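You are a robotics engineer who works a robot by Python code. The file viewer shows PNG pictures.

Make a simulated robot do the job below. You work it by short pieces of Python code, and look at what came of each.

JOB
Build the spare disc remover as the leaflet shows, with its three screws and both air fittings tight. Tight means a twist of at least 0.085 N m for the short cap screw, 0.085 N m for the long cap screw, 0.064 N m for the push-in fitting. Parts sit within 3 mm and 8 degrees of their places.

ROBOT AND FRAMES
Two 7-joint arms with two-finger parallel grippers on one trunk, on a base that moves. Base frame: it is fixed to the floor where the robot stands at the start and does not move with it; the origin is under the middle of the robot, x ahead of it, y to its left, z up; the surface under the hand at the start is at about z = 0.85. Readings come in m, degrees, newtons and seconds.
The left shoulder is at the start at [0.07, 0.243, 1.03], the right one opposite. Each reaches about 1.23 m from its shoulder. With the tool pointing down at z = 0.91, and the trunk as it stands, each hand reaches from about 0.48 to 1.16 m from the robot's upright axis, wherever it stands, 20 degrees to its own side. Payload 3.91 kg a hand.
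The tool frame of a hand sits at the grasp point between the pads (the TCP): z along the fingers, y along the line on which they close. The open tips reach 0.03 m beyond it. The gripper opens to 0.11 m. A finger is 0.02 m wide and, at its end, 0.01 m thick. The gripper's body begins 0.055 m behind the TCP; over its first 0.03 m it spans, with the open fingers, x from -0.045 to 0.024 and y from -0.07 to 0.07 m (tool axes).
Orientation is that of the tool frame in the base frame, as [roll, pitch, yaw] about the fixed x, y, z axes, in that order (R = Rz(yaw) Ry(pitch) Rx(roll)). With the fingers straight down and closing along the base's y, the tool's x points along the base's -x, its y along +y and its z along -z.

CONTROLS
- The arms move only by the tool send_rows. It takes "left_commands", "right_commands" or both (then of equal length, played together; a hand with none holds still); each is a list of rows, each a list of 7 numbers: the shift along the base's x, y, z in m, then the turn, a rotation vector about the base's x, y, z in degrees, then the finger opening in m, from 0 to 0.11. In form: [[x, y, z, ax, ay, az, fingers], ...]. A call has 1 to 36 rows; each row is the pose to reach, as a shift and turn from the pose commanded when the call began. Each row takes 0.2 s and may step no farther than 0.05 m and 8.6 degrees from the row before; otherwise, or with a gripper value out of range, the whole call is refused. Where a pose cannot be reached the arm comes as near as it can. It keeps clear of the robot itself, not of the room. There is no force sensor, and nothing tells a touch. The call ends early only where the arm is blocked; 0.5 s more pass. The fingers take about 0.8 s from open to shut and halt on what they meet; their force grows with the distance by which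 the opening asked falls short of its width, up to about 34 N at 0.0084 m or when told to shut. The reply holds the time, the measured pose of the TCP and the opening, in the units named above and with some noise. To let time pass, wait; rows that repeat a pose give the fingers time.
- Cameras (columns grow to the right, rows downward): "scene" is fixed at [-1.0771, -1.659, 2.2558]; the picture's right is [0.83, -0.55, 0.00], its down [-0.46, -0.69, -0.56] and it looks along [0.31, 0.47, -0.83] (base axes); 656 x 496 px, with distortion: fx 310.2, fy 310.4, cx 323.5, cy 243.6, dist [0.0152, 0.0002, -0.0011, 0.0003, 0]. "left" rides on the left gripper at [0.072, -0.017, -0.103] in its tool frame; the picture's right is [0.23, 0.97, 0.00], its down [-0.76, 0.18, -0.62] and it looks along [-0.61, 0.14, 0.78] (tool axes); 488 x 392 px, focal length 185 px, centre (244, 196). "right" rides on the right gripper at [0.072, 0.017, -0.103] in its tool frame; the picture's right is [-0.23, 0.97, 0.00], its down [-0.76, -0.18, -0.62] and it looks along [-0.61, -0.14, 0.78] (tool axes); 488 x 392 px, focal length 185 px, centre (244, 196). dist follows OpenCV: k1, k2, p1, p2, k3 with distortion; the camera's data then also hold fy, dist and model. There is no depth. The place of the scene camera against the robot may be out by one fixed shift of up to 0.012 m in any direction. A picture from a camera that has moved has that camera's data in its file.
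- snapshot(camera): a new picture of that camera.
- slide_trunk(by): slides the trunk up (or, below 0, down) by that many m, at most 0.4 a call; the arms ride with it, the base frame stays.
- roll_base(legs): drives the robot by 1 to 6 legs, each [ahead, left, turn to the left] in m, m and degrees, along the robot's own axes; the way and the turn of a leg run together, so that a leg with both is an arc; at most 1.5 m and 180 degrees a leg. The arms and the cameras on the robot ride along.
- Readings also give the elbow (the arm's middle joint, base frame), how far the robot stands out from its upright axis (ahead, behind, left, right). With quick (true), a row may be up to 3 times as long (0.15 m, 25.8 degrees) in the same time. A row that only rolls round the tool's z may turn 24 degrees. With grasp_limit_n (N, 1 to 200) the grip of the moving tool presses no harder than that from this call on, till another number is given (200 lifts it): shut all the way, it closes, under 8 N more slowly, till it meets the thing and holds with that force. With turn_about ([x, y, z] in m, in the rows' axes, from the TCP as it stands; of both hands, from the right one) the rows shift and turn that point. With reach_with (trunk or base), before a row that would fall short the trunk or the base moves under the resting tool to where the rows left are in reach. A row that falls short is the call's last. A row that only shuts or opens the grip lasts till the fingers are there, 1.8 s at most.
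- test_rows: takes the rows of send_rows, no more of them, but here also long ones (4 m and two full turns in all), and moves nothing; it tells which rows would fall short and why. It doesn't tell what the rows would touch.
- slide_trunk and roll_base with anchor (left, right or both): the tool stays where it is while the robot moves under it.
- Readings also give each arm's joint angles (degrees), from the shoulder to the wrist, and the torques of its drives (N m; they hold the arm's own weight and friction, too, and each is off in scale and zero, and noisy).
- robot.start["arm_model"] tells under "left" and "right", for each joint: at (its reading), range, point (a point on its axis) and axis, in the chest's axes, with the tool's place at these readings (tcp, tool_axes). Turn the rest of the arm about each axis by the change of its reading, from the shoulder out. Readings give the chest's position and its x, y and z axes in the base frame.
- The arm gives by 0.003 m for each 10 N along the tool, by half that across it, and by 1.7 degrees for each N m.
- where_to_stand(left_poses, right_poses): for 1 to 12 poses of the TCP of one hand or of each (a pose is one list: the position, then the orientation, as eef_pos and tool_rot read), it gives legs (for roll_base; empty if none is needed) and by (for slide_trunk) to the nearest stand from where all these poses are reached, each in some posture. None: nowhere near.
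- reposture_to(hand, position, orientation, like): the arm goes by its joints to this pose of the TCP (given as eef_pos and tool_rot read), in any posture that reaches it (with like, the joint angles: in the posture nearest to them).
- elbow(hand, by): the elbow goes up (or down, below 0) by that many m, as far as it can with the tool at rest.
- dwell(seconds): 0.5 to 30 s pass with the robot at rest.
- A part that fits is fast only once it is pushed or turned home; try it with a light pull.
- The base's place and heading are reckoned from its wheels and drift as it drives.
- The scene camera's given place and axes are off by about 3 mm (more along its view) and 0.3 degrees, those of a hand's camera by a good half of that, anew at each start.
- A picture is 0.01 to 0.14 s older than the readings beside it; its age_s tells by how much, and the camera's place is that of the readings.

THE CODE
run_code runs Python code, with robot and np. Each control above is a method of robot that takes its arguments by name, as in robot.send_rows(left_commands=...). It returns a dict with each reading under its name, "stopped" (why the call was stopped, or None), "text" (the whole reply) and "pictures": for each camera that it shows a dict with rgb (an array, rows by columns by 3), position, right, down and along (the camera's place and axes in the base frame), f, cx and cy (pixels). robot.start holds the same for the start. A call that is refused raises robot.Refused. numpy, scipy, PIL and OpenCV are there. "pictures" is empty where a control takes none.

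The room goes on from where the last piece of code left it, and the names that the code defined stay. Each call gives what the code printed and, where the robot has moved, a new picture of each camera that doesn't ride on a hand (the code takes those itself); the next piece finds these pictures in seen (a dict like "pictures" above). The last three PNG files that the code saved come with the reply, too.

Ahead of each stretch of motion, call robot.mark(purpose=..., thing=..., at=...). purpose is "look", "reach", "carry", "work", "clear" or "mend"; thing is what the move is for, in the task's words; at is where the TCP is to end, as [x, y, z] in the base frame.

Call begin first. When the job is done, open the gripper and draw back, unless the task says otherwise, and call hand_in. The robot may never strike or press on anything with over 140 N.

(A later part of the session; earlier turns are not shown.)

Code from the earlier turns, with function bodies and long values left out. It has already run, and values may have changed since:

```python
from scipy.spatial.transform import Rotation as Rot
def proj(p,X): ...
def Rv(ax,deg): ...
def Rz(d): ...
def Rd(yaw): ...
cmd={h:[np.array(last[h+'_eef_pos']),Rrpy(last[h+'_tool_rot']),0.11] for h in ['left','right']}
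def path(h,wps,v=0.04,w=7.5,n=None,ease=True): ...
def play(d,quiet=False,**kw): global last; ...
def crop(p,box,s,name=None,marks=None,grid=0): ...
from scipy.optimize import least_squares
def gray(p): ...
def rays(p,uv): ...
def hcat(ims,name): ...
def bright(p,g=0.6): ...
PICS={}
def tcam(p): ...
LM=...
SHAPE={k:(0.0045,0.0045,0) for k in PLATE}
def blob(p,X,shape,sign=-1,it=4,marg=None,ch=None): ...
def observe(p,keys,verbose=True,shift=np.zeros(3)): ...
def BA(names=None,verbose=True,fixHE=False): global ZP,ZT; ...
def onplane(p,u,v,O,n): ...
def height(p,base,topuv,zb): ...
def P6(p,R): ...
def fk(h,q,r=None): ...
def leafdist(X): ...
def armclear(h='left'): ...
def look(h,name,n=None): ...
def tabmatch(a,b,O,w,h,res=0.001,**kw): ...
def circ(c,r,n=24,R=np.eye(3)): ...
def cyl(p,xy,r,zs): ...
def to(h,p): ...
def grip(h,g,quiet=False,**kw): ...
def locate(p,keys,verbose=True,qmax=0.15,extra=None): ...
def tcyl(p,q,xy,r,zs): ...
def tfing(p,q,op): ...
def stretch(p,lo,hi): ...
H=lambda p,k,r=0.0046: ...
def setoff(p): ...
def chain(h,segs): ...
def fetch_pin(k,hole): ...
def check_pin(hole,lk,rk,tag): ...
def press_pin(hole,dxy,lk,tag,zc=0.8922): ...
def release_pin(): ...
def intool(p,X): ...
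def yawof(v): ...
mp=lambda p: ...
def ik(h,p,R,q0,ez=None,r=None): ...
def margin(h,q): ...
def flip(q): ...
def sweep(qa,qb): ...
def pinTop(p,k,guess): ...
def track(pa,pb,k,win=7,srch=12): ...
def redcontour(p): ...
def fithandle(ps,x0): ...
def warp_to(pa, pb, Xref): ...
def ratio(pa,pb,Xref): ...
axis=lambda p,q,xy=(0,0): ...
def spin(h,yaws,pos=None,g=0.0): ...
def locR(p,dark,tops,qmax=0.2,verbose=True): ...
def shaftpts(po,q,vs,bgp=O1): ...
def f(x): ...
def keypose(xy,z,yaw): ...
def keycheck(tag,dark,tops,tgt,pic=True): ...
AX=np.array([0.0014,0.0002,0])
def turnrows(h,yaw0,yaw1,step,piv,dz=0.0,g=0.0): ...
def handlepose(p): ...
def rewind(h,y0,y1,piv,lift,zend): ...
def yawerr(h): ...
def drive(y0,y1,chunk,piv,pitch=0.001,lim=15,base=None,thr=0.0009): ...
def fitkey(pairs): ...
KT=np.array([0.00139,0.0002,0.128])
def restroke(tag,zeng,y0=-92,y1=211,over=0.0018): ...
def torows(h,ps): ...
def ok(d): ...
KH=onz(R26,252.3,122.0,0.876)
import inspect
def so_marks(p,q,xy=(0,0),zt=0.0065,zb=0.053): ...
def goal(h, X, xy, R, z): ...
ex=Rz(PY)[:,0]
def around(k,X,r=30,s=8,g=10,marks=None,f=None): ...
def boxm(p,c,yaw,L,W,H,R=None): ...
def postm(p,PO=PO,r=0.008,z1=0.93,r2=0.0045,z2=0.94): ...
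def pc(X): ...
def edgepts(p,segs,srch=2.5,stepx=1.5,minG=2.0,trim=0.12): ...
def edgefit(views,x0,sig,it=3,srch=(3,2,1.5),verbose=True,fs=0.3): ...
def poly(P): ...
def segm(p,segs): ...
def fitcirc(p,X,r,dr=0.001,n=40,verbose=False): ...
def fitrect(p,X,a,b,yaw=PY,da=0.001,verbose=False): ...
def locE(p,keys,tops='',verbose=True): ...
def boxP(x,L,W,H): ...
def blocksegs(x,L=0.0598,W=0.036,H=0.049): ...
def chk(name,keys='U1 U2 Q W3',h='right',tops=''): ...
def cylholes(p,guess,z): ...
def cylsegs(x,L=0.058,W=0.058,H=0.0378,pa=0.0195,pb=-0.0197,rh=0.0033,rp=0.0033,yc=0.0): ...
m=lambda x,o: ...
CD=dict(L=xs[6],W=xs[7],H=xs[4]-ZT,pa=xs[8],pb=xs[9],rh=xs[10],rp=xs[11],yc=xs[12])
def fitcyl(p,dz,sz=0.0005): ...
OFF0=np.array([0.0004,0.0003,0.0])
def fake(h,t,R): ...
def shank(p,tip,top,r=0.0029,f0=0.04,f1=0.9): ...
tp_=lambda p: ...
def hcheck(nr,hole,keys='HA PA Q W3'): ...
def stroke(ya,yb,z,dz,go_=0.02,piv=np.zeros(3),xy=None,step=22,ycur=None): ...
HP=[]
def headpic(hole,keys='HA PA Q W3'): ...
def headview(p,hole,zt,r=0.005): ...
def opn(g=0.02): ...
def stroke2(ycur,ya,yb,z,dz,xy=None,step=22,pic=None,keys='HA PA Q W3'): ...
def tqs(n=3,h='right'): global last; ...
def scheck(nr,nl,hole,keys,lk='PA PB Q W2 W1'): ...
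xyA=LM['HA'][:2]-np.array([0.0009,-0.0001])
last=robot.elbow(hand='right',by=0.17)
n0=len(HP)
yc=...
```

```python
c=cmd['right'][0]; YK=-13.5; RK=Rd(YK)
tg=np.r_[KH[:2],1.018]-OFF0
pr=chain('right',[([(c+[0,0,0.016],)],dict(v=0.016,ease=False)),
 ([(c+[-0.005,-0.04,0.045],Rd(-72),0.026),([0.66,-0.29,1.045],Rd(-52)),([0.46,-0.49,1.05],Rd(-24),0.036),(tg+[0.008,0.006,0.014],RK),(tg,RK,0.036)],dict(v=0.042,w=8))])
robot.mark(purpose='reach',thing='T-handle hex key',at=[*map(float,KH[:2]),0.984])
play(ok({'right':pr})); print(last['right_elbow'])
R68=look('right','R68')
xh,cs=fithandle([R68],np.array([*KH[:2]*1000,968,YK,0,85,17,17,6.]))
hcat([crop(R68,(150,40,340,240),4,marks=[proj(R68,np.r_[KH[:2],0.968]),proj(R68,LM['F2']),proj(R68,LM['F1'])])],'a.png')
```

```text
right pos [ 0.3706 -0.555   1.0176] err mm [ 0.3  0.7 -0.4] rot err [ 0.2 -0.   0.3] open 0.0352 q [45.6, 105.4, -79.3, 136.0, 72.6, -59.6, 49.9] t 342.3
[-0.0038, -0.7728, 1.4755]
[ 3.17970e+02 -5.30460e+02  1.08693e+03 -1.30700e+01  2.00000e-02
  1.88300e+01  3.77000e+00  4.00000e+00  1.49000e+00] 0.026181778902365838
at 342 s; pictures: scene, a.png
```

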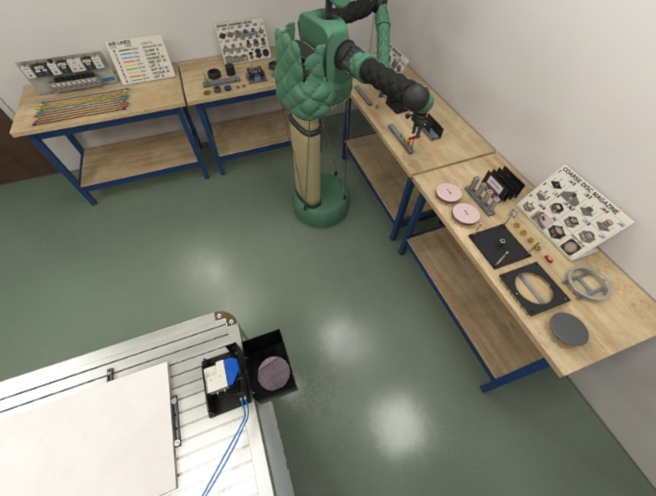

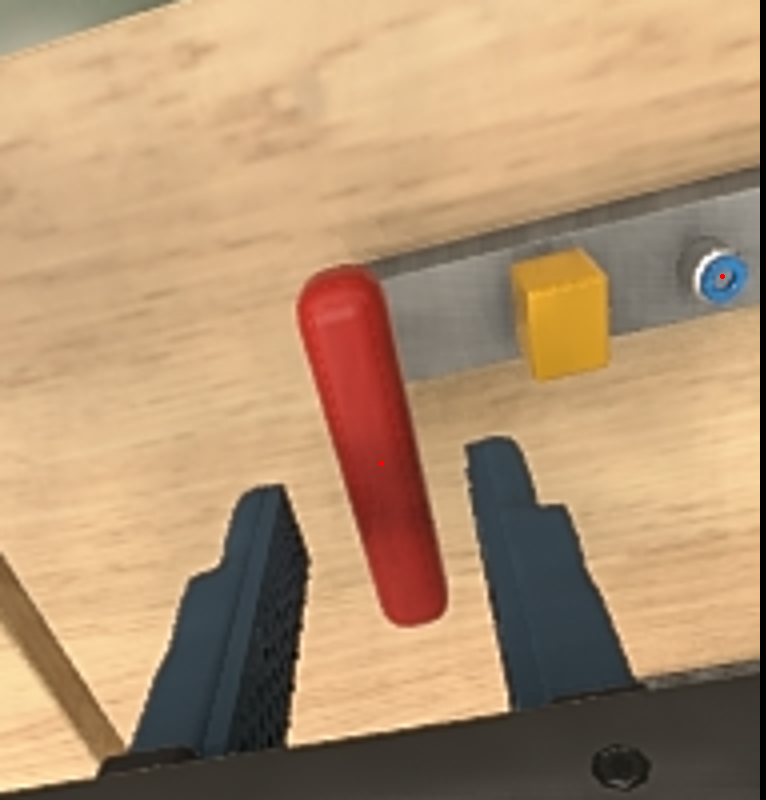

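```python
xh0,_=fithandle([PICS['R19'],PICS['R12'],PICS['R20']],np.array([*KH[:2]*1000,968,YK,0,85,17,17,6.]))
def fithandle2(p,x0,free=(0,1,3),pri=None):
    c=redcontour(p); d=rays(p,c); d/=np.linalg.norm(d,axis=1)[:,None]; x0=np.array(x0,float); free=list(free)
    def f(z):
        x=x0.copy(); x[free]=z; Rh=Rz(x[3])@Rv([0,1,0],x[4]); t=np.linspace(-0.06,0.06,241)+np.linalg.norm(x[:3]/1000-p['position'])
        X=((p['position']+d[:,None]*t[None,:,None])-x[:3]/1000)@Rh*1000
        q=np.abs(X)-(x[5:8]/2-x[8]); sd=np.linalg.norm(np.maximum(q,0),axis=2)+np.minimum(q.max(2),0)-x[8]
        return sd.min(1)
    s=least_squares(f,x0[free],loss='soft_l1',f_scale=0.3,diff_step=1e-4); x=x0.copy(); x[free]=s.x; print(np.round(x[:5],2),round(np.std(s.fun),2),'in tool',np.round(intool(p,x[:3]/1000)*1000,1)); return x
xh0[4]=0
xh=fithandle2(R68,xh0); fithandle2(R68,xh0,(0,1,2,3)); fithandle2(PICS['R20'],xh0)
```

```text
[ 3.7056e+02 -5.5568e+02  9.6874e+02 -1.3620e+01  8.7000e-01  8.4740e+01
  1.7320e+01  1.8130e+01  7.4000e+00] 0.7257842585942631
[ 371.75 -555.74  968.74  -13.07    0.  ] 0.18 in tool [-1.2 -0.5 48.3]
[ 371.72 -555.72  968.83  -13.07    0.  ] 0.17 in tool [-1.1 -0.5 48.2]
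[ 370.56 -555.27  968.74  -14.77    0.  ] 0.9 in tool [ 0.6 -0.8 15.1]
at 342 s; pictures: none, as the robot has not moved
```

```python
c=cmd['right'][0]+RK@np.array([0.0002,-0.0004,0.0328])
play({'right':[(c+[0,0,z],RK,g) for z,g in ((0.024,0.034),(0.012,0.03),(0.003,0.028),(0,0.022),(0,0))]})
R69=look('right','R69'); xh=fithandle2(R69,xh)
YE=96; g0=np.r_[LM['HB'][:2],1.0865]-np.array([0.0008,0.0,0])
pr=chain('right',[([(c+[0,0,0.03],)],dict(v=0.012,ease=False)),
 ([(c+[0.02,0.015,0.085],Rd(-5)),([0.50,-0.44,1.115],Rd(25)),([0.70,-0.24,1.115],Rd(78)),(g0+[-0.002,-0.008,0.016],Rd(YE))],dict(v=0.038,w=8,ease=False)),([(g0,)],dict(v=0.008,ease=False))])
robot.mark(purpose='carry',thing='T-handle hex key',at=[*map(float,LM['HB'][:2]),1.078])
play(ok({'right':pr})); print(last['right_elbow'])
R70=look('right','R70'); O20=look('left','O20',36)
locE(R70,'W1 W2 Q W3'); locate(O20,'PA PB Q W2 W1'.split(),qmax=0.3)
KT2=np.array([-0.001,0.0002,0.128])
tp=R70['t']+R70['R']@KT2; hd=R70['t']+R70['R']@[-0.0014,0,0.024]; print(pc(tp),pc(LM['HB']))
hcat([crop(bright(R70,0.8),(150,40,340,240),4,marks=[proj(R70,LM[k]) for k in ['W1','W2','W3','Q','PA','PB']]),crop(O20,(190,160,235,220),15,marks=segm(O20,shank(O20,tp,hd,0.0028,0,1))+cyl(O20,LM['HB'],0.005,[0.9474,0.9534]))],'a.png')
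```

```text
right pos [ 0.3702 -0.5549  0.9858] err mm [0.2 1.1 0.6] rot err [ 0.  -0.   0.1] open 0.017 q [43.7, 103.1, -81.1, 134.3, 69.2, -57.5, 51.6] t 343.9
[ 370.75 -557.17  968.74  -15.09    0.  ] 0.99 in tool [-1.1 -1.4 16.5]
right pos [ 0.7378 -0.1288  1.0877] err mm [0.3 1.1 1.2] rot err [-0.4  0.2  0.1] open 0.0168 q [66.1, 39.2, -71.5, 107.7, 72.6, -98.5, -31.8] t 349.0
[0.4799, -0.5555, 1.2263]
R70 d [ 1.34 -1.48  0.77 -0.03 -0.06 -0.02] t [ 738.9 -130.9 1087.7] {'W1': 0.14, 'W2': 0.08, 'Q': 0.17, 'W3': 1.45}
O20 d [ 0.34  0.31 -2.23 -0.01  0.09 -0.05] t [ 530.5 -125.4 1018.7] {'PA': 0.16, 'PB': 0.35, 'Q': 0.27, 'W2': 0.22, 'W1': 0.19}
[749.5 -19.  959.7] [749.5 -18.  947.4]
at 349 s; pictures: scene, a.png
```

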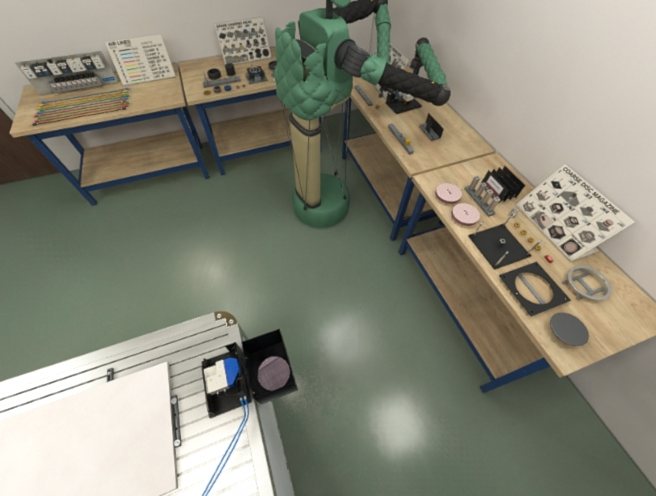

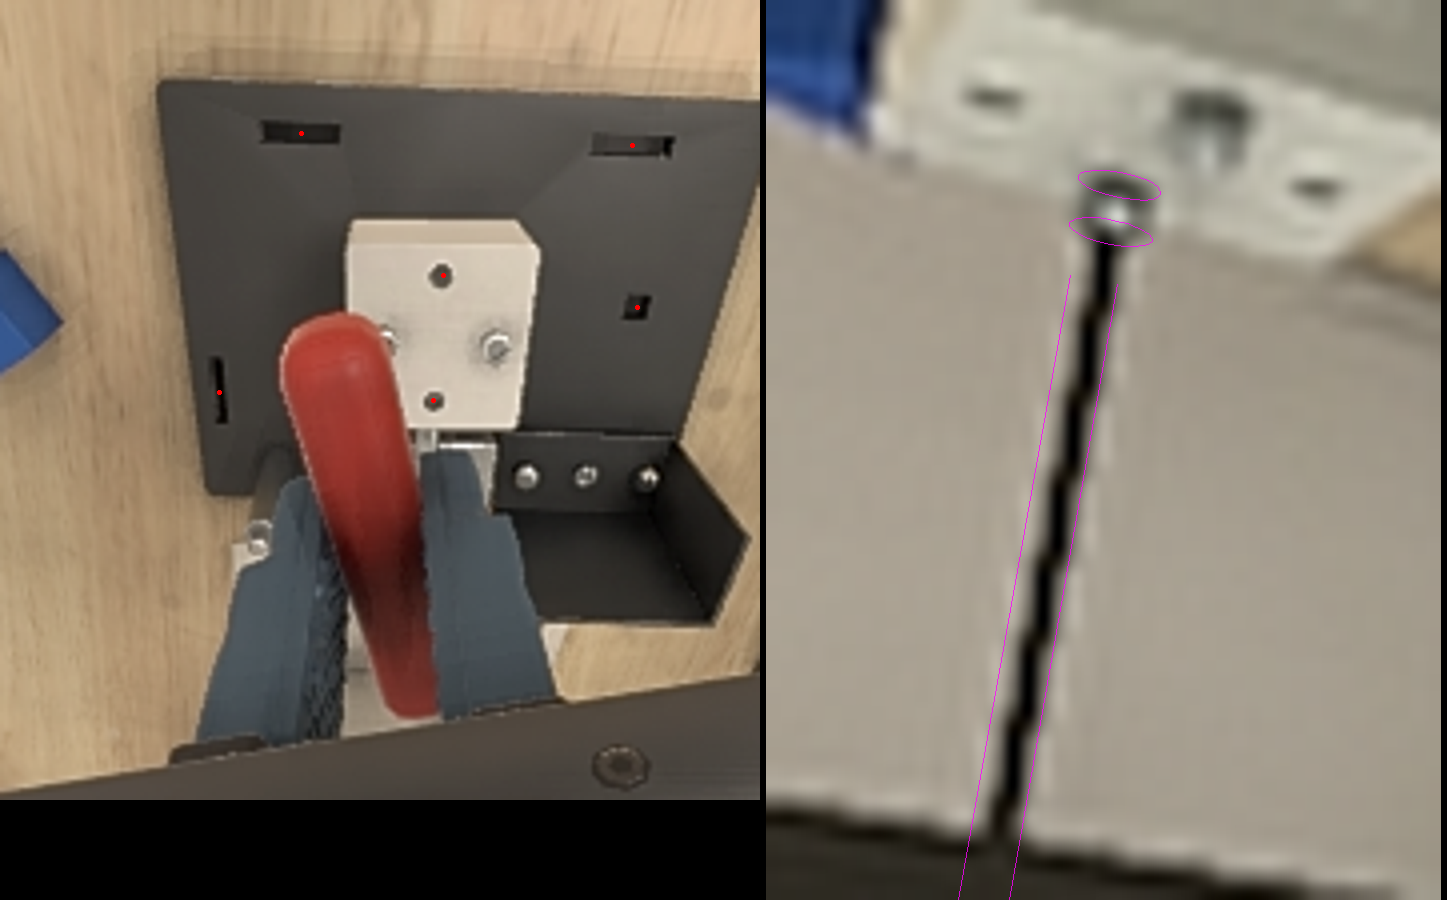

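```python
def shaftline(o,p,KT_,rows):
    g=gray(o); a=proj(o,np.array([p['t']+p['R']@KT_,p['t']+p['R']@[KT_[0],KT_[1],0.03]])); pts=[]
    for v in rows:
        u0=a[0,0]+(v-a[0,1])*(a[1,0]-a[0,0])/(a[1,1]-a[0,1]); us=np.arange(int(round(u0))-4,int(round(u0))+5); pr=g[v,us]; bg=np.median(pr[[0,1,-2,-1]])
        w=np.clip(bg-pr-0.15*(bg-pr.min()),0,None); pts.append((v,(w@us)/w.sum()))
    pts=np.array(pts); k=np.polyfit(pts[:,0],pts[:,1],1); return k,np.std(np.polyval(k,pts[:,0])-pts[:,1])
def keytip(o,p,KT_,hole):
    v0=int(proj(o,np.r_[LM[hole][:2],0.9534])[1])+4; k,sd=shaftline(o,p,KT_,range(v0,v0+32))
    tp=p['t']+p['R']@KT_; vd=(tp-o['position']); vd[2]=0; vd/=np.linalg.norm(vd); lat=np.array([-vd[1],vd[0],0]); out=[]
    for X in (tp,p['t']+p['R']@[KT_[0],KT_[1],0.03]):
        f=lambda s:(lambda uv:uv[0]-np.polyval(k,uv[1]))(proj(o,X+lat*s)); s=-f(0)/(f(0.001)-f(0))*0.001; out.append(X+lat*s)
    print('sd %.2f'%sd,'tip',pc(out[0]),'upper',pc(out[1]),'tip in tool',np.round(intool(p,out[0])*1000,1),'hole',pc(LM[hole])); return out[0]
locE(R70,'W1 W2 Q PA PB')
KT2=np.array([-0.001,0.0002,0.133]); tp=keytip(O20,R70,KT2,'HB')
for k in ['PA','PB']: print(k,pc(blob(O20,LM[k],SHAPE[k])[0]),pc(LM[k]),pc(fitcirc(R70,LM[k],CD['rp'])[0]))
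print(last['right_joint torques'])
```

```text
R70 d [ 1.06 -1.63 -0.22  0.03 -0.06 -0.02] t [ 738.6 -131.  1086.7] {'W1': 0.13, 'W2': 0.09, 'Q': 0.15, 'PA': 0.25, 'PB': 0.3}
sd 0.05 tip [749.  -18.1 953.7] upper [ 749.2  -17.6 1056.7] tip in tool [ -2.    0.2 133. ] hole [749.5 -18.  947.4]
PA [731.8   1.  947.4] [731.4   1.1 947.4] [731.1   1.2 947.4]
PB [733.2 -37.7 947.4] [731.5 -38.2 947.4] [731.9 -38.1 947.4]
[44.97, 3.49, 14.98, 7.1, 1.01, 1.04, 0.37]
at 349 s; pictures: none, as the robot has not moved
```

```python
KT2=intool(R70,tp); pivK=np.r_[KT2[:2]+AX[:2],0]; print(pivK)
c=cmd['right'][0]+ex*0.0004; R_=Rd(YE)
robot.mark(purpose='work',thing='long cap screw',at=[*map(float,LM['HB'][:2]),1.083])
play({'right':[(c+[0,0,-0.001],R_,0),(c+[0,0,-0.0023],R_,0)]},grasp_limit_n=20)
def kcheck(hole,keys='W1 W2 Q PA PB',pic=False):
    p=look('right','Rq%d'%len(PICS)); locE(p,keys,verbose=False); tp=p['t']+p['R']@KT2
    ye=np.degrees(Rot.from_matrix(p['R']@cmd['right'][1].T).as_rotvec())
    print('tip',pc(tp),'hole',pc(LM[hole]),'off',np.round((p['t']-cmd['right'][0])*1000,1),'rot',np.round(ye,2),'tq1',last['right_joint torques'][0],'tq7',last['right_joint torques'][6],'open',last['right_opening']); return p
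p=kcheck('HB')
y=YE
for i in range(3):
    play({'right':turnrows('right',y,y-20,10,pivK)},quiet=True); y-=20; print(y,'yawerr %.2f'%yawerr('right'),end=' '); p=kcheck('HB')
    if last['right_joint torques'][6]>0.65 or (p['t']-cmd['right'][0])[2]<0.0008: break
```

```text
[-0.00057787  0.0003768   0.        ]
right pos [ 0.7382 -0.1301  1.0851] err mm [ 0.3 -0.2  0.9] rot err [-0.3  0.1 -0. ] open 0.017 q [65.9, 39.2, -71.4, 107.7, 72.6, -98.2, -31.9] t 349.6
tip [749.2 -18.  952.5] hole [749.5 -18.  947.4] off [ 0.6 -1.5  1.3] rot [-0.12  0.05  0.07] tq1 44.34 tq7 0.67 open 0.017
76 yawerr 0.40 tip [749.4 -17.8 951.9] hole [749.5 -18.  947.4] off [ 0.5 -1.3  0.7] rot [-0.15  0.08  0.45] tq1 45.18 tq7 0.32 open 0.0171
at 350 s; pictures: scene
```

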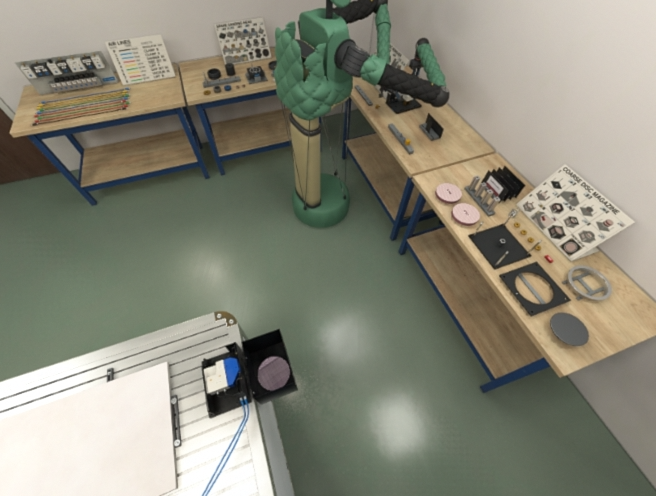

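```python
c=cmd['right'][0]
play({'right':[(c+[0,0,-0.0025],Rd(y),0)]},quiet=True); p=kcheck('HB')
```

```text
tip [749.3 -17.6 951.9] hole [749.5 -18.  947.4] off [ 0.2 -1.   3.2] rot [-0.14 -0.02  0.35] tq1 38.76 tq7 0.49 open 0.0171
at 351 s; pictures: scene
```

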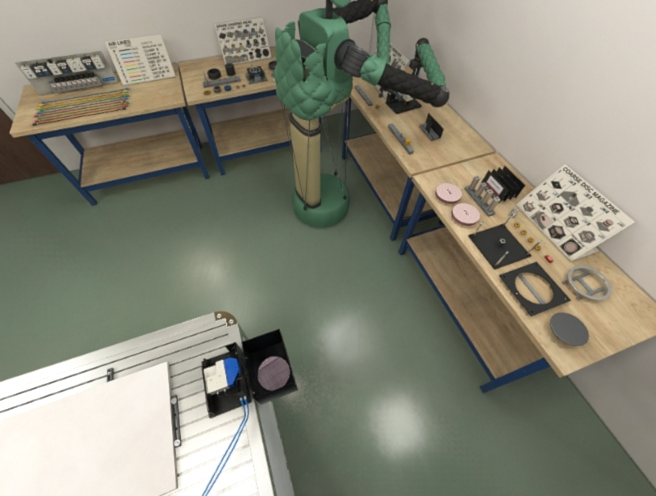

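```python
for i in range(4):
    play({'right':turnrows('right',y,y-15,7.5,pivK,dz=0.0005 if i==0 else 0)},quiet=True); y-=15; print(y,'yawerr %.2f'%yawerr('right'),end=' '); p=kcheck('HB')
    if last['right_opening']>0.0178 or (p['t']-cmd['right'][0])[2]<0.0013: break
```

```text
61 yawerr 0.50 tip [749.6 -17.4 952.1] hole [749.5 -18.  947.4] off [ 0.3 -1.   2.9] rot [-0.01  0.04  0.51] tq1 42.2 tq7 0.48 open 0.0171
46 yawerr 0.40 tip [749.9 -17.6 952. ] hole [749.5 -18.  947.4] off [ 0.4 -1.1  2.8] rot [0.04 0.05 0.42] tq1 41.28 tq7 0.68 open 0.0171
31 yawerr 0.70 tip [749.9 -18.  952.4] hole [749.5 -18.  947.4] off [ 0.2 -1.2  3.2] rot [0.05 0.07 0.54] tq1 40.98 tq7 0.62 open 0.0171
16 yawerr 0.60 tip [750.  -18.2 952.4] hole [749.5 -18.  947.4] off [ 0.1 -1.1  3.2] rot [0.07 0.04 0.57] tq1 40.79 tq7 0.68 open 0.0171
at 354 s; pictures: scene
```

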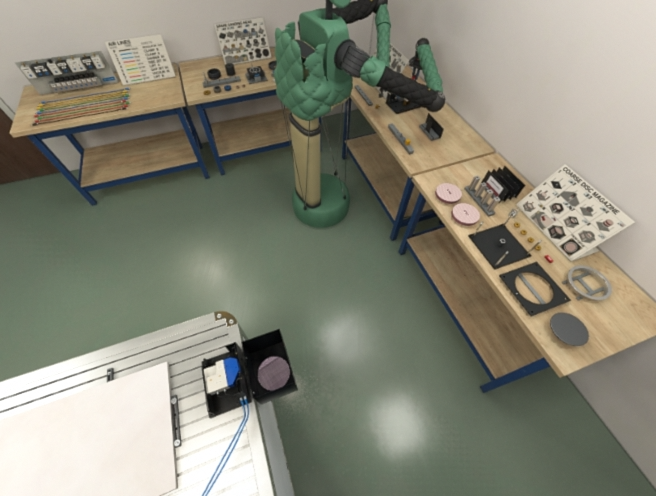

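```python
SSH=np.r_[LM['H4'][:2],0.8745]
ks=['R39','R41','Rh4','O7','R70','O20']
hcat([around(k,SSH,9,16,0,marks=cyl(PICS[k],SSH,0.005,[0.8745,0.8685]),f=bright) for k in ks],'a.png')
ks=['Rh4','Rh8','R66','R63','O18','O19']
hcat([around(k,np.r_[LM['HB'][:2],0.951],9,16,0,marks=cyl(PICS[k],LM['HB'],0.005,[0.9534,0.9474])) for k in ks],'b.png')
for k in ['Rk24','Rk10','R26','R70',p['name']]: 
    q=PICS[k]; c=redcontour(q); print(k,np.round(q['t'],4), c[:,1].min(), c[:,1].max(), c[:,0].min())
O21=look('left','O21',36)
hcat([crop(q,(200,163,225,190),28) for q in (O20,O21)],'c.png')
```

```text
Rk24 [ 0.6523 -0.0375  1.0039] 116.125 222.125 217.375
Rk10 [ 0.6528 -0.036   1.006 ] 114.875 222.625 218.625
R26 [ 0.3732 -0.5466  1.0136] 116.875 221.875 217.875
R70 [ 0.7386 -0.131   1.0867] 115.875 219.125 219.375
Rq195 [ 0.7371 -0.131   1.0854] 118.375 218.875 218.125
at 354 s; pictures: a.png, b.png, c.png
```

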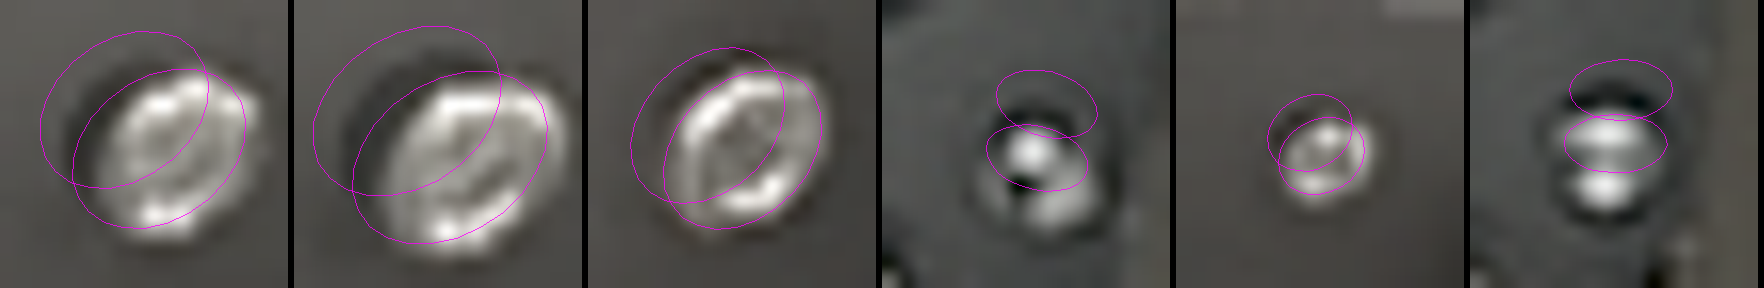

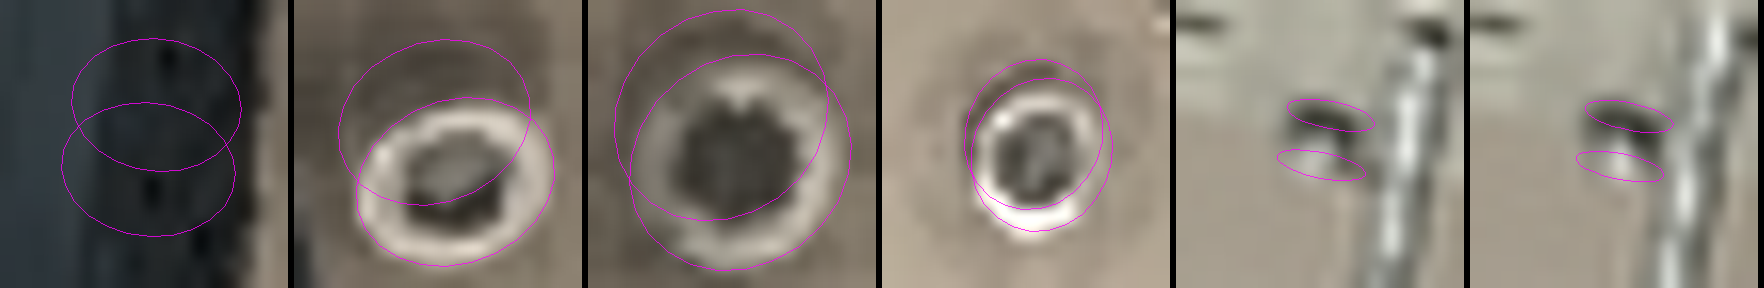

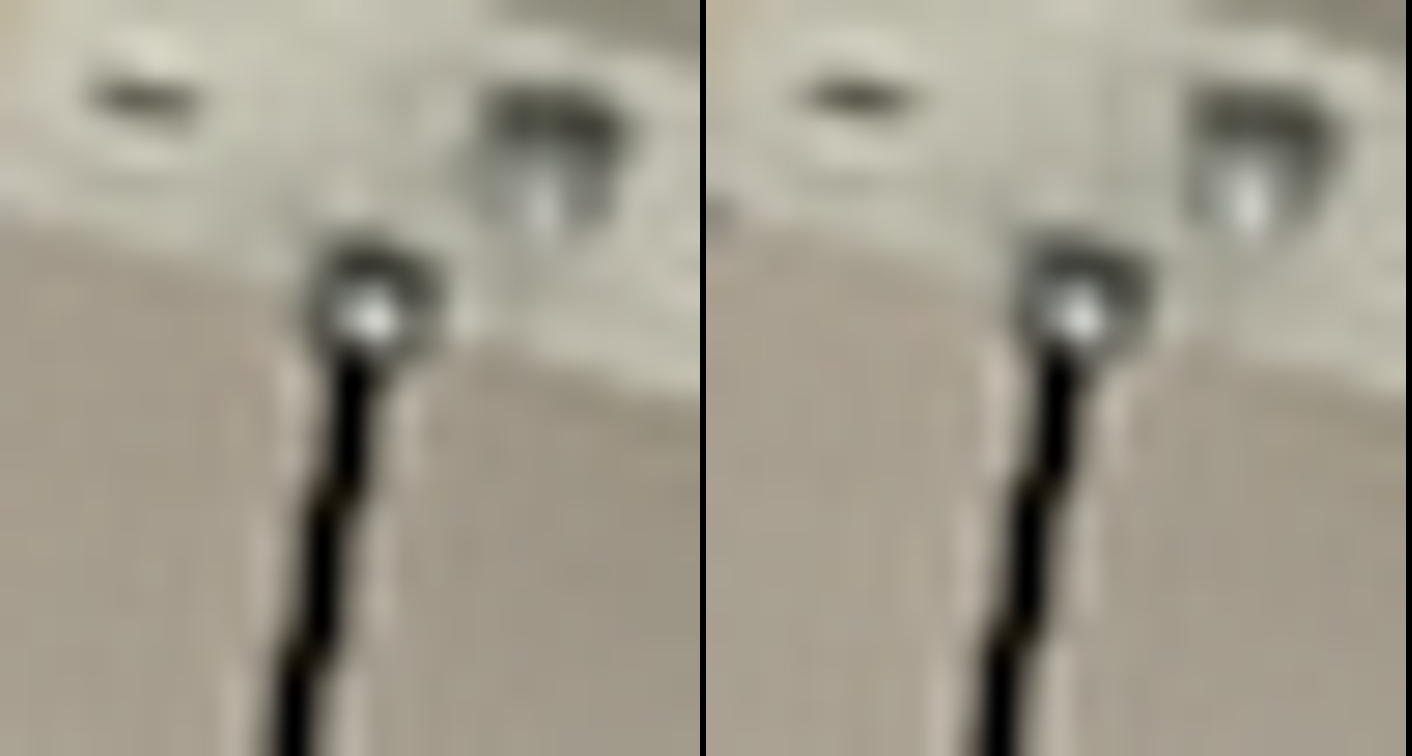

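```python
t0=tqs(2); pA=kcheck('HB')
c=cmd['right'][0]
play({'right':[(c+[0,0,0.004],Rd(y),0),(c+[0,0,0.0095],Rd(y),0)]},quiet=True); print(t0,'after lift yawerr',yawerr('right')); pB=kcheck('HB')
O22=look('left','O22',36); locate(O22,'PA PB Q W2 W1'.split(),qmax=0.3,verbose=False)
tp=keytip(O22,pB,KT2,'HB')
hcat([crop(O22,(200,163,225,190),28,marks=[proj(O22,pB['t']+pB['R']@[KT2[0],KT2[1],z]) for z in (0.129,0.131,0.133,0.135)]+cyl(O22,LM['HB'],0.005,[0.9474,0.9534])),crop(O22,(200,163,225,190),28)],'c.png')
```

```text
tip [749.9 -18.2 952.7] hole [749.5 -18.  947.4] off [-0.2 -1.3  3.5] rot [ 0.18 -0.01  0.41] tq1 41.6 tq7 0.7 open 0.0171
[(0.84, np.float64(0.5)), (0.7, np.float64(0.4))] after lift yawerr 0.3998249593785683
tip [749.9 -18.1 953.1] hole [749.5 -18.  947.4] off [ 0.4 -1.3 -5.6] rot [0.23 0.19 0.57] tq1 55.58 tq7 0.57 open 0.0171
sd 0.08 tip [750.  -18.4 953.1] upper [ 750.4  -18.7 1056.1] tip in tool [-1.90e+00 -1.00e-01  1.33e+02] hole [749.5 -18.  947.4]
at 356 s; pictures: scene, c.png
```

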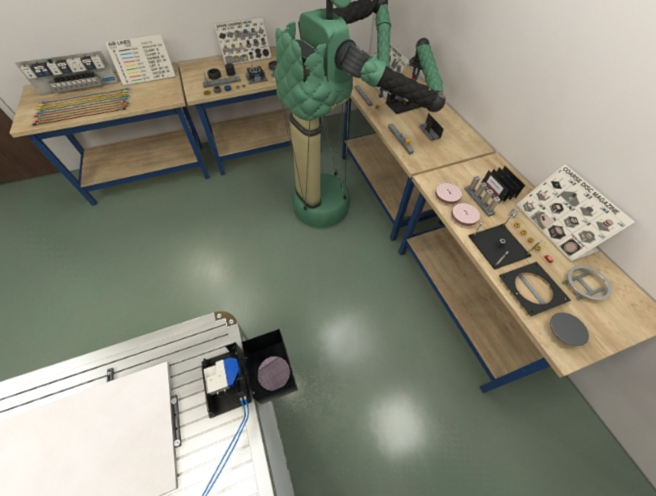

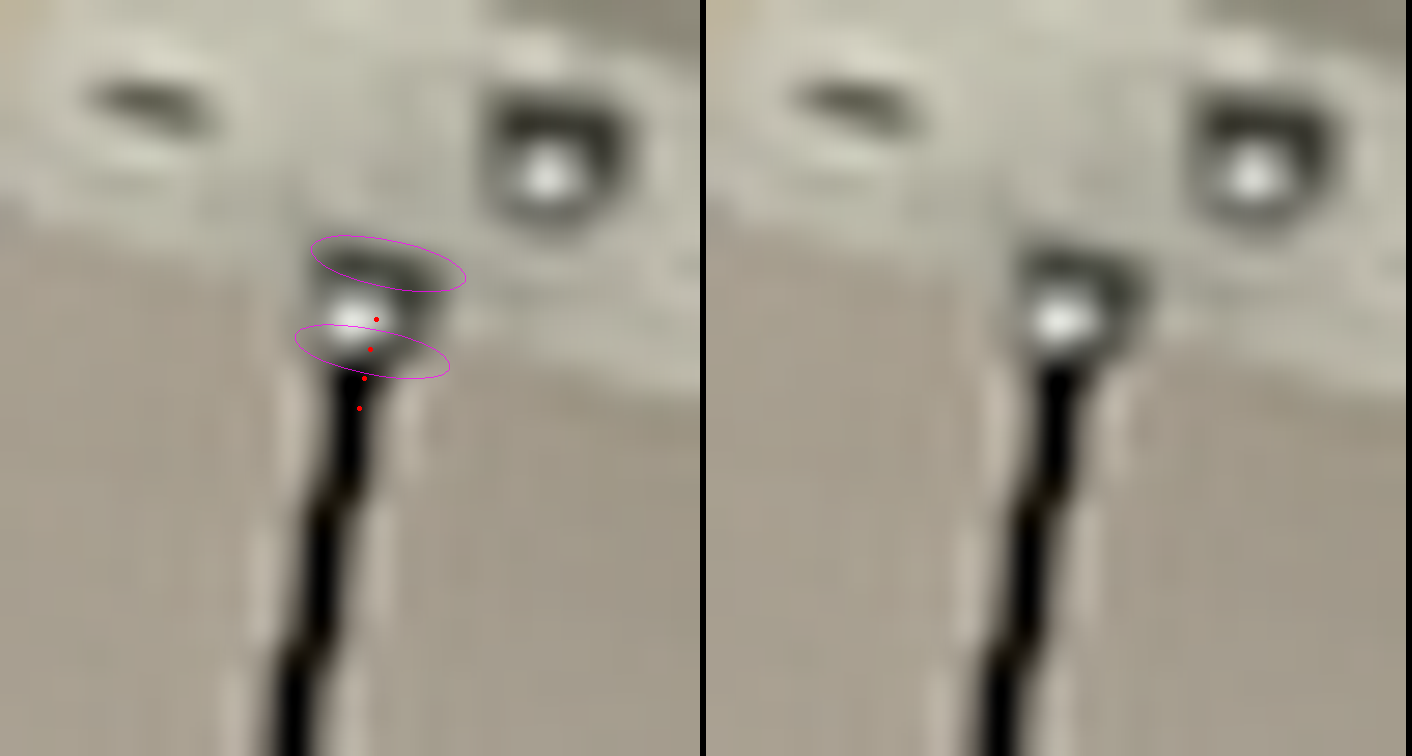

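```python
c=cmd['right'][0]
robot.mark(purpose='clear',thing='T-handle hex key',at=[*map(float,LM['HB'][:2]),1.094])
play({'right':[(c+[0,0,-0.0045],Rd(y+0.5),0),(c+[0,0,-0.0045],Rd(y+3),0),(c+[0,0,-0.001],Rd(y+3),0),(c+[0,0,0.003],Rd(y+3),0)]},quiet=True); y+=3
print('yawerr',yawerr('right')); pB=kcheck('HB')
O23=look('left','O23',36); locate(O23,'PA PB Q W2 W1'.split(),qmax=0.3)
tp=keytip(O23,pB,KT2,'HB')
hcat([crop(O23,(200,163,225,190),28,marks=[proj(O23,pB['t']+pB['R']@[KT2[0],KT2[1],z]) for z in (0.131,0.133,0.135,0.137)]+cyl(O23,LM['HB'],0.005,[0.9474,0.9534])),crop(O23,(200,163,225,190),28),crop(pB,(180,60,320,230),4)],'c.png')
```

```text
yawerr -7.814167869455094e-15
tip [749.3 -17.6 962.8] hole [749.5 -18.  947.4] off [-0.8 -1.1  1.1] rot [ 0.3  -0.08  0.15] tq1 45.17 tq7 0.41 open 0.0171
O23 d [-0.04 -0.07 -1.79  0.05  0.1  -0.06] t [ 530.5 -125.7 1018.9] {'PA': 0.1, 'PB': 0.3, 'Q': 0.32, 'W2': 0.17, 'W1': 0.05}
sd 0.06 tip [749.4 -18.  962.8] upper [ 749.3  -18.6 1065.8] tip in tool [ -1.9  -0.2 133. ] hole [749.5 -18.  947.4]
at 358 s; pictures: scene, c.png
```

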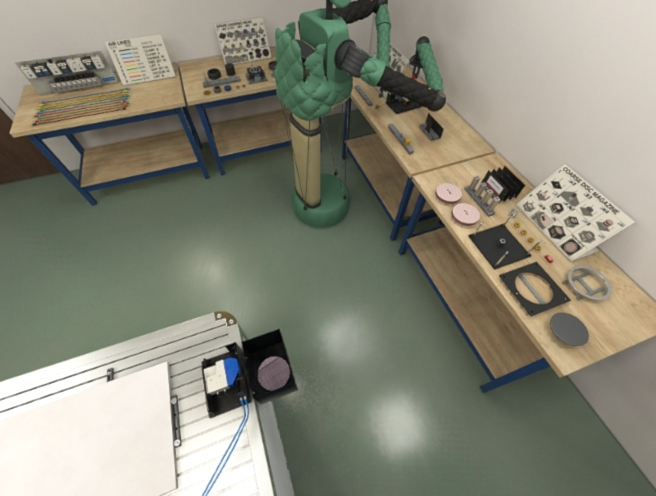

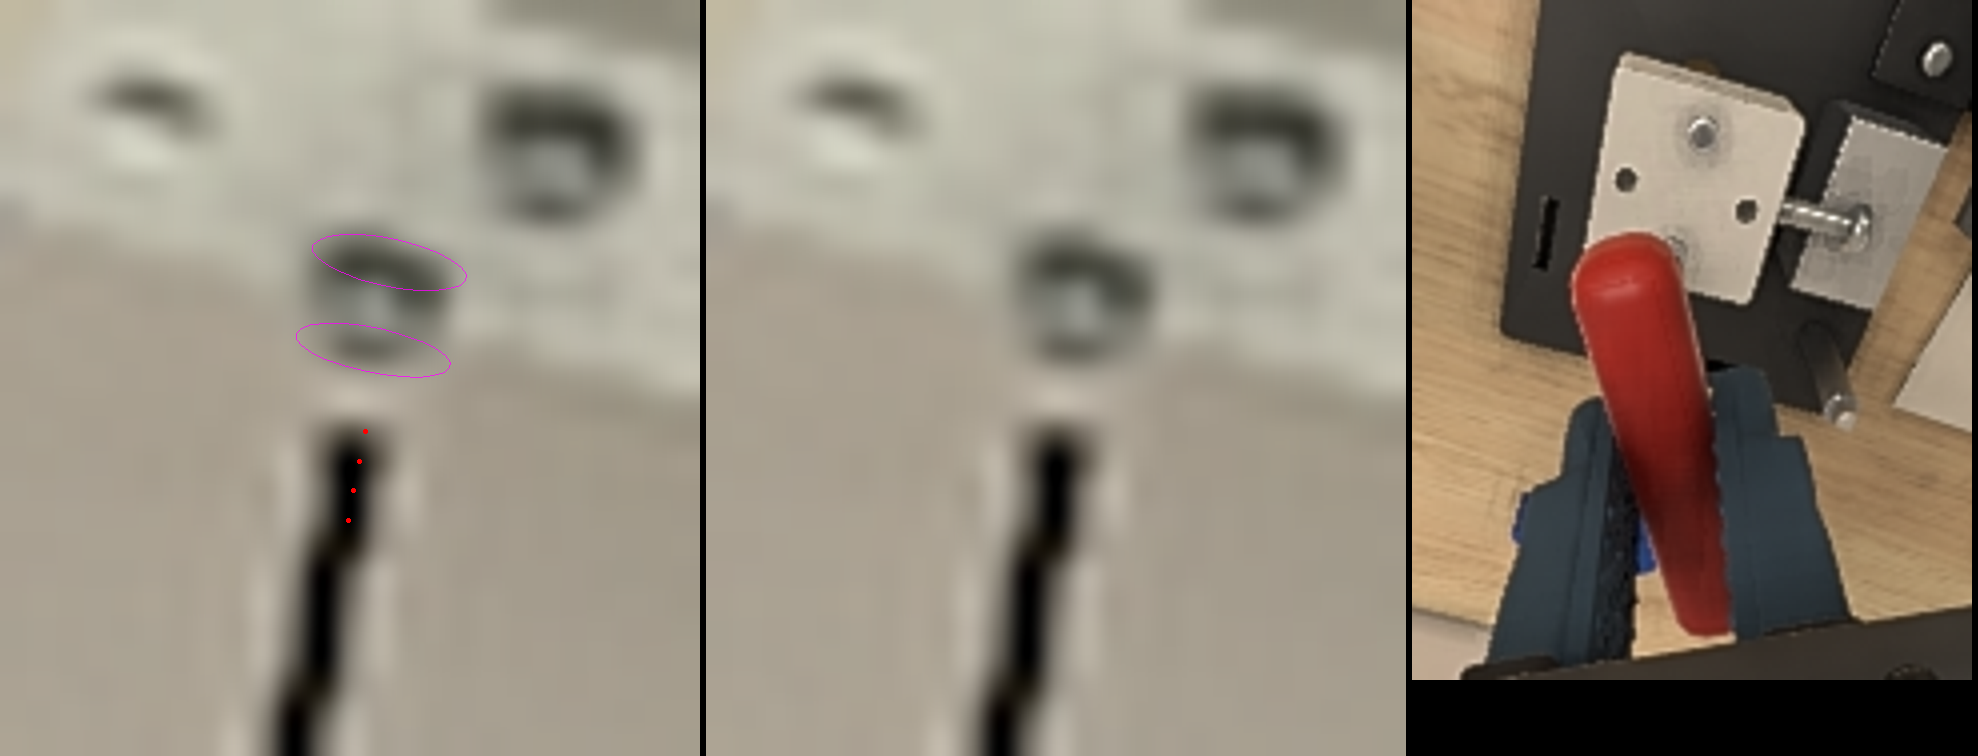

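```python
KT2=np.array([-0.0019,-0.0002,0.137]); c=cmd['right'][0]; R_=Rd(YE)
g0=np.r_[(LM['HA']-R_@np.r_[KT2[:2],0])[:2]-np.array([0.0005,-0.0014]),1.0925]
robot.mark(purpose='carry',thing='T-handle hex key',at=[*map(float,LM['HA'][:2]),1.086])
play(ok({'right':path('right',[((c+g0)/2+[0,0,0.005],Rd((y+YE)/2)),(g0+[0,0,0.003],Rd(YE-3)),(g0,R_)],w=8.3,v=0.01)}))
pB=kcheck('HA'); O24=look('left','O24',36); locate(O24,'PB Q W2 W1'.split(),qmax=0.3)
def keytip(o,p,KT_,hole,dv=5):
    v0=int(proj(o,np.r_[LM[hole][:2],0.9534])[1])+dv; k,sd=shaftline(o,p,KT_,range(v0,v0+32))
    tp=p['t']+p['R']@KT_; vd=(tp-o['position']); vd[2]=0; vd/=np.linalg.norm(vd); lat=np.array([-vd[1],vd[0],0]); out=[]
    for X in (tp,p['t']+p['R']@[KT_[0],KT_[1],0.03]):
        f=lambda s:(lambda uv:uv[0]-np.polyval(k,uv[1]))(proj(o,X+lat*s)); s=-f(0)/(f(0.001)-f(0))*0.001; out.append(X+lat*s)
    print('sd %.2f'%sd,'tip',pc(out[0]),'upper',pc(out[1]),'tip in tool',np.round(intool(p,out[0])*1000,1),'hole',pc(LM[hole])); return out[0]
tp=keytip(O24,pB,KT2,'HA',9)
hcat([crop(O24,(205,158,230,185),28,marks=[proj(O24,tp)]+cyl(O24,LM['HA'],0.005,[0.9474,0.9534])),crop(O24,(205,158,230,185),28)],'c.png')
hcat([around(k,np.r_[LM['HA'][:2],0.951],9,24,0,marks=cyl(PICS[k],LM['HA'],0.005,[0.9534])) for k in ['R70','Rh8',PICS['Rq%d'%(len(PICS)-4)]['name']] ],'b.png')
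```

```text
right pos [ 0.699  -0.1259  1.0926] err mm [-3.2 -0.8  0.1] rot err [ 0.2  0.1 -0.1] open 0.0171 q [64.9, 40.4, -70.6, 112.8, 73.1, -99.2, -28.2] t 360.0
tip [711.7 -17.5 955.9] hole [713.5 -18.1 947.4] off [-0.6 -1.4  0.4] rot [ 0.36  0.24 -0.15] tq1 43.19 tq7 0.33 open 0.0171
O24 d [-0.27 -0.08 -1.78  0.04  0.08 -0.07] t [ 530.3 -125.7 1019. ] {'PB': 0.16, 'Q': 0.22, 'W2': 0.1, 'W1': 0.06}
sd 0.03 tip [711.9 -18.2 955.9] upper [ 712.4  -18.6 1062.9] tip in tool [ -1.1  -0.2 137. ] hole [713.5 -18.1 947.4]
at 360 s; pictures: scene, c.png, b.png
```

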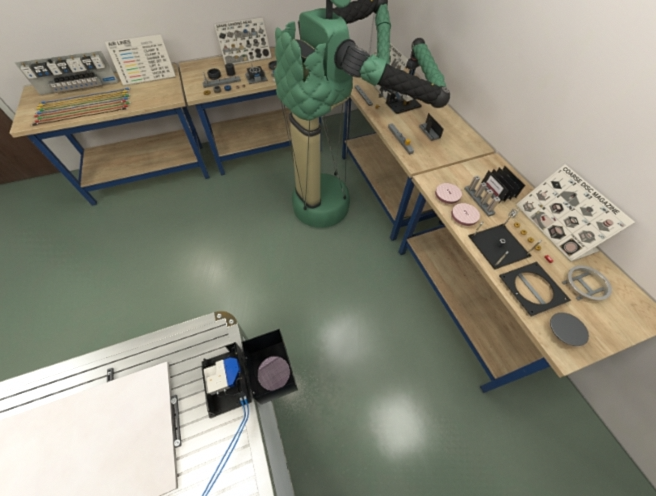

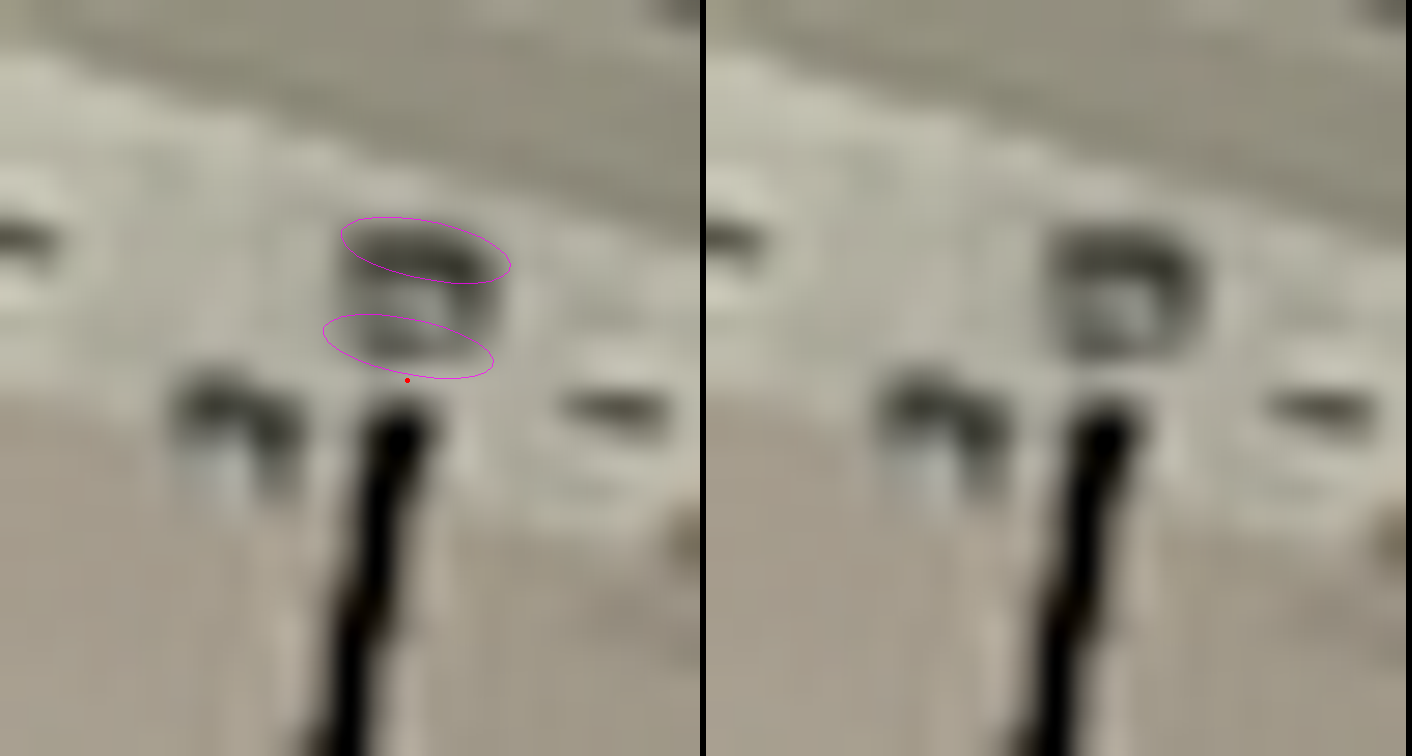

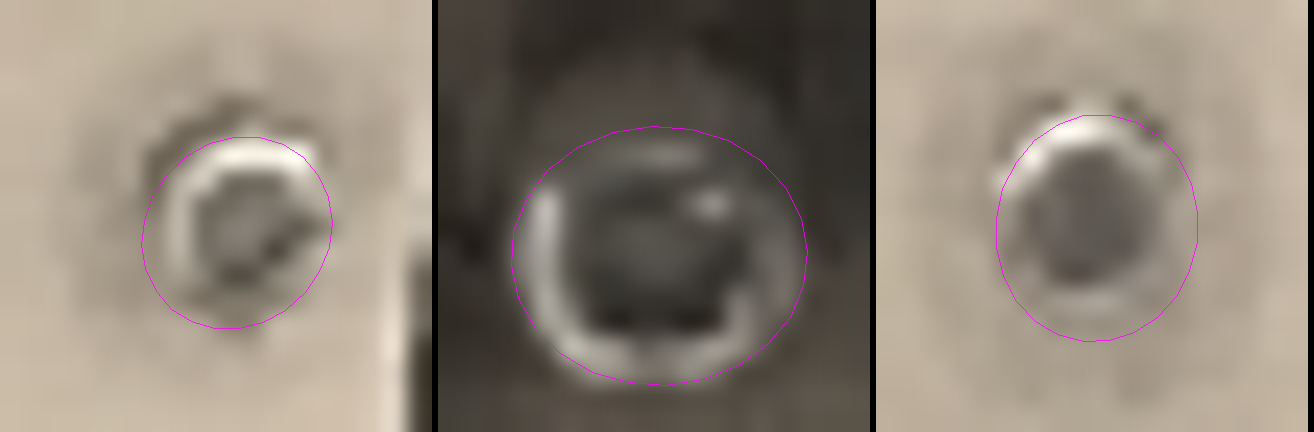

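```python
KT2=intool(pB,tp); KT2[2]=0.1365; pivK=np.r_[KT2[:2]+AX[:2],0]; y=YE
c=cmd['right'][0]+ex*0.0012
robot.mark(purpose='work',thing='second long cap screw',at=[*map(float,LM['HA'][:2]),1.086])
play({'right':[(c+[0,0,-z],R_,0) for z in (0.001,0.003,0.005,0.0065)]},quiet=True); p=kcheck('HA')
```

```text
tip [713.7 -18.  949.8] hole [713.5 -18.1 947.4] off [ 0.7 -0.9  0.3] rot [ 0.19  0.52 -0.25] tq1 44.65 tq7 0.34 open 0.017
at 361 s; pictures: scene
```

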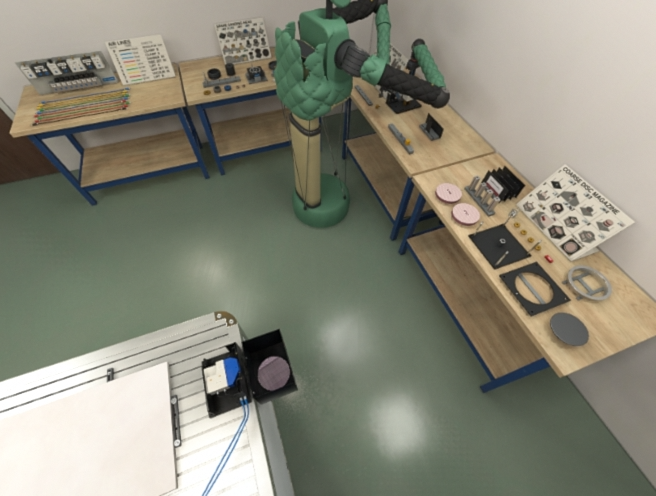

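```python
print('free yawerr',yawerr('right'))
c=cmd['right'][0]
play({'right':[(c+[0,0,-0.0022],R_,0)]+[(q[0]+[0,0,-0.0022],q[1],0) for q in turnrows('right',y,y-24,8,pivK)]},quiet=True); y-=24
print(y,'yawerr %.2f'%yawerr('right'),end=' '); p=kcheck('HA')
for i in range(5):
    if yawerr('right')>0.3 or last['right_opening']>0.0178: break
    play({'right':turnrows('right',y,y-24,8,pivK)},quiet=True); y-=24; print(y,'yawerr %.2f'%yawerr('right'),end=' '); p=kcheck('HA')
print(last['right_elbow'])
```

```text
free yawerr -0.29964963952449064
72 yawerr 0.10 tip [714.7 -18.6 949.8] hole [713.5 -18.1 947.4] off [-0.2 -1.6  2.5] rot [ 0.27 -0.02 -0.04] tq1 42.61 tq7 0.31 open 0.0171
48 yawerr 0.20 tip [714.8 -20.4 946.6] hole [713.5 -18.1 947.4] off [-0.2 -5.  -0.7] rot [1.08 0.25 0.1 ] tq1 43.57 tq7 0.32 open 0.0171
24 yawerr 0.10 fail PB
fail PB
tip [714.8 -18.  949.7] hole [713.5 -18.1 947.4] off [-0.8  0.3  2.4] rot [ 0.05 -0.05  0.26] tq1 41.61 tq7 0.3 open 0.0171
0 yawerr 0.20 tip [714.7 -18.7 950.3] hole [713.5 -18.1 947.4] off [-1.4 -0.4  3. ] rot [ 0.35 -0.19  0.12] tq1 40.93 tq7 0.54 open 0.017
-24 yawerr 0.60 tip [714.1 -18.6 952. ] hole [713.5 -18.1 947.4] off [-1.4  0.8  4.7] rot [ 0.15 -0.04  0.36] tq1 42.33 tq7 0.66 open 0.0171
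[0.4636, -0.5625, 1.1943]
at 367 s; pictures: scene
```

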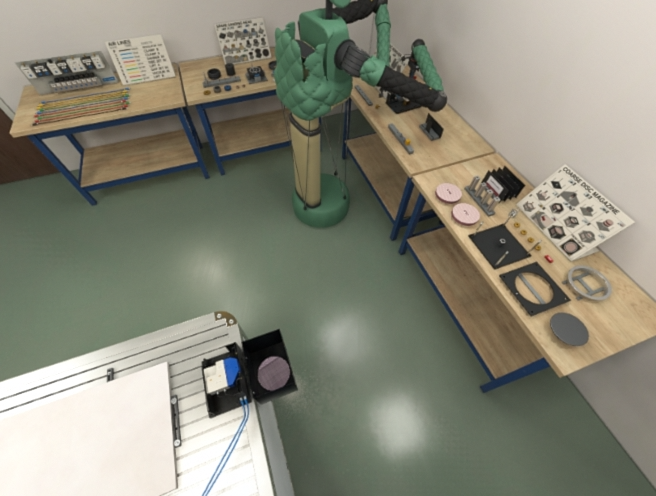

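```python
play({'right':turnrows('right',y,y-15,7.5,pivK)},quiet=True); y-=15; print(y,'yawerr %.2f'%yawerr('right'),end=' '); p=kcheck('HA','W1 Q PA W3'); print(tqs(1))
c=cmd['right'][0]
play({'right':[(c+[0,0,0.005],Rd(y),0)]},quiet=True); print('yawerr %.2f'%yawerr('right'),end=' '); p=kcheck('HA','W1 Q PA W3')
hcat([crop(p,(120,20,380,230),4,marks=[proj(p,LM[k]) for k in ['W1','W2','W3','Q','PA','PB']])],'c.png')
```

```text
-39 yawerr 0.30 tip [714.6 -18.7 949.8] hole [713.5 -18.1 947.4] off [-0.3  0.8  2.5] rot [0.16 0.18 0.37] tq1 40.59 tq7 0.66 open 0.0171
[(0.7, np.float64(0.3))]
yawerr 0.20 tip [714.6 -18.7 949.8] hole [713.5 -18.1 947.4] off [ 0.3  0.7 -2.5] rot [0.2  0.4  0.37] tq1 49.77 tq7 0.78 open 0.0171
at 368 s; pictures: scene, c.png
```

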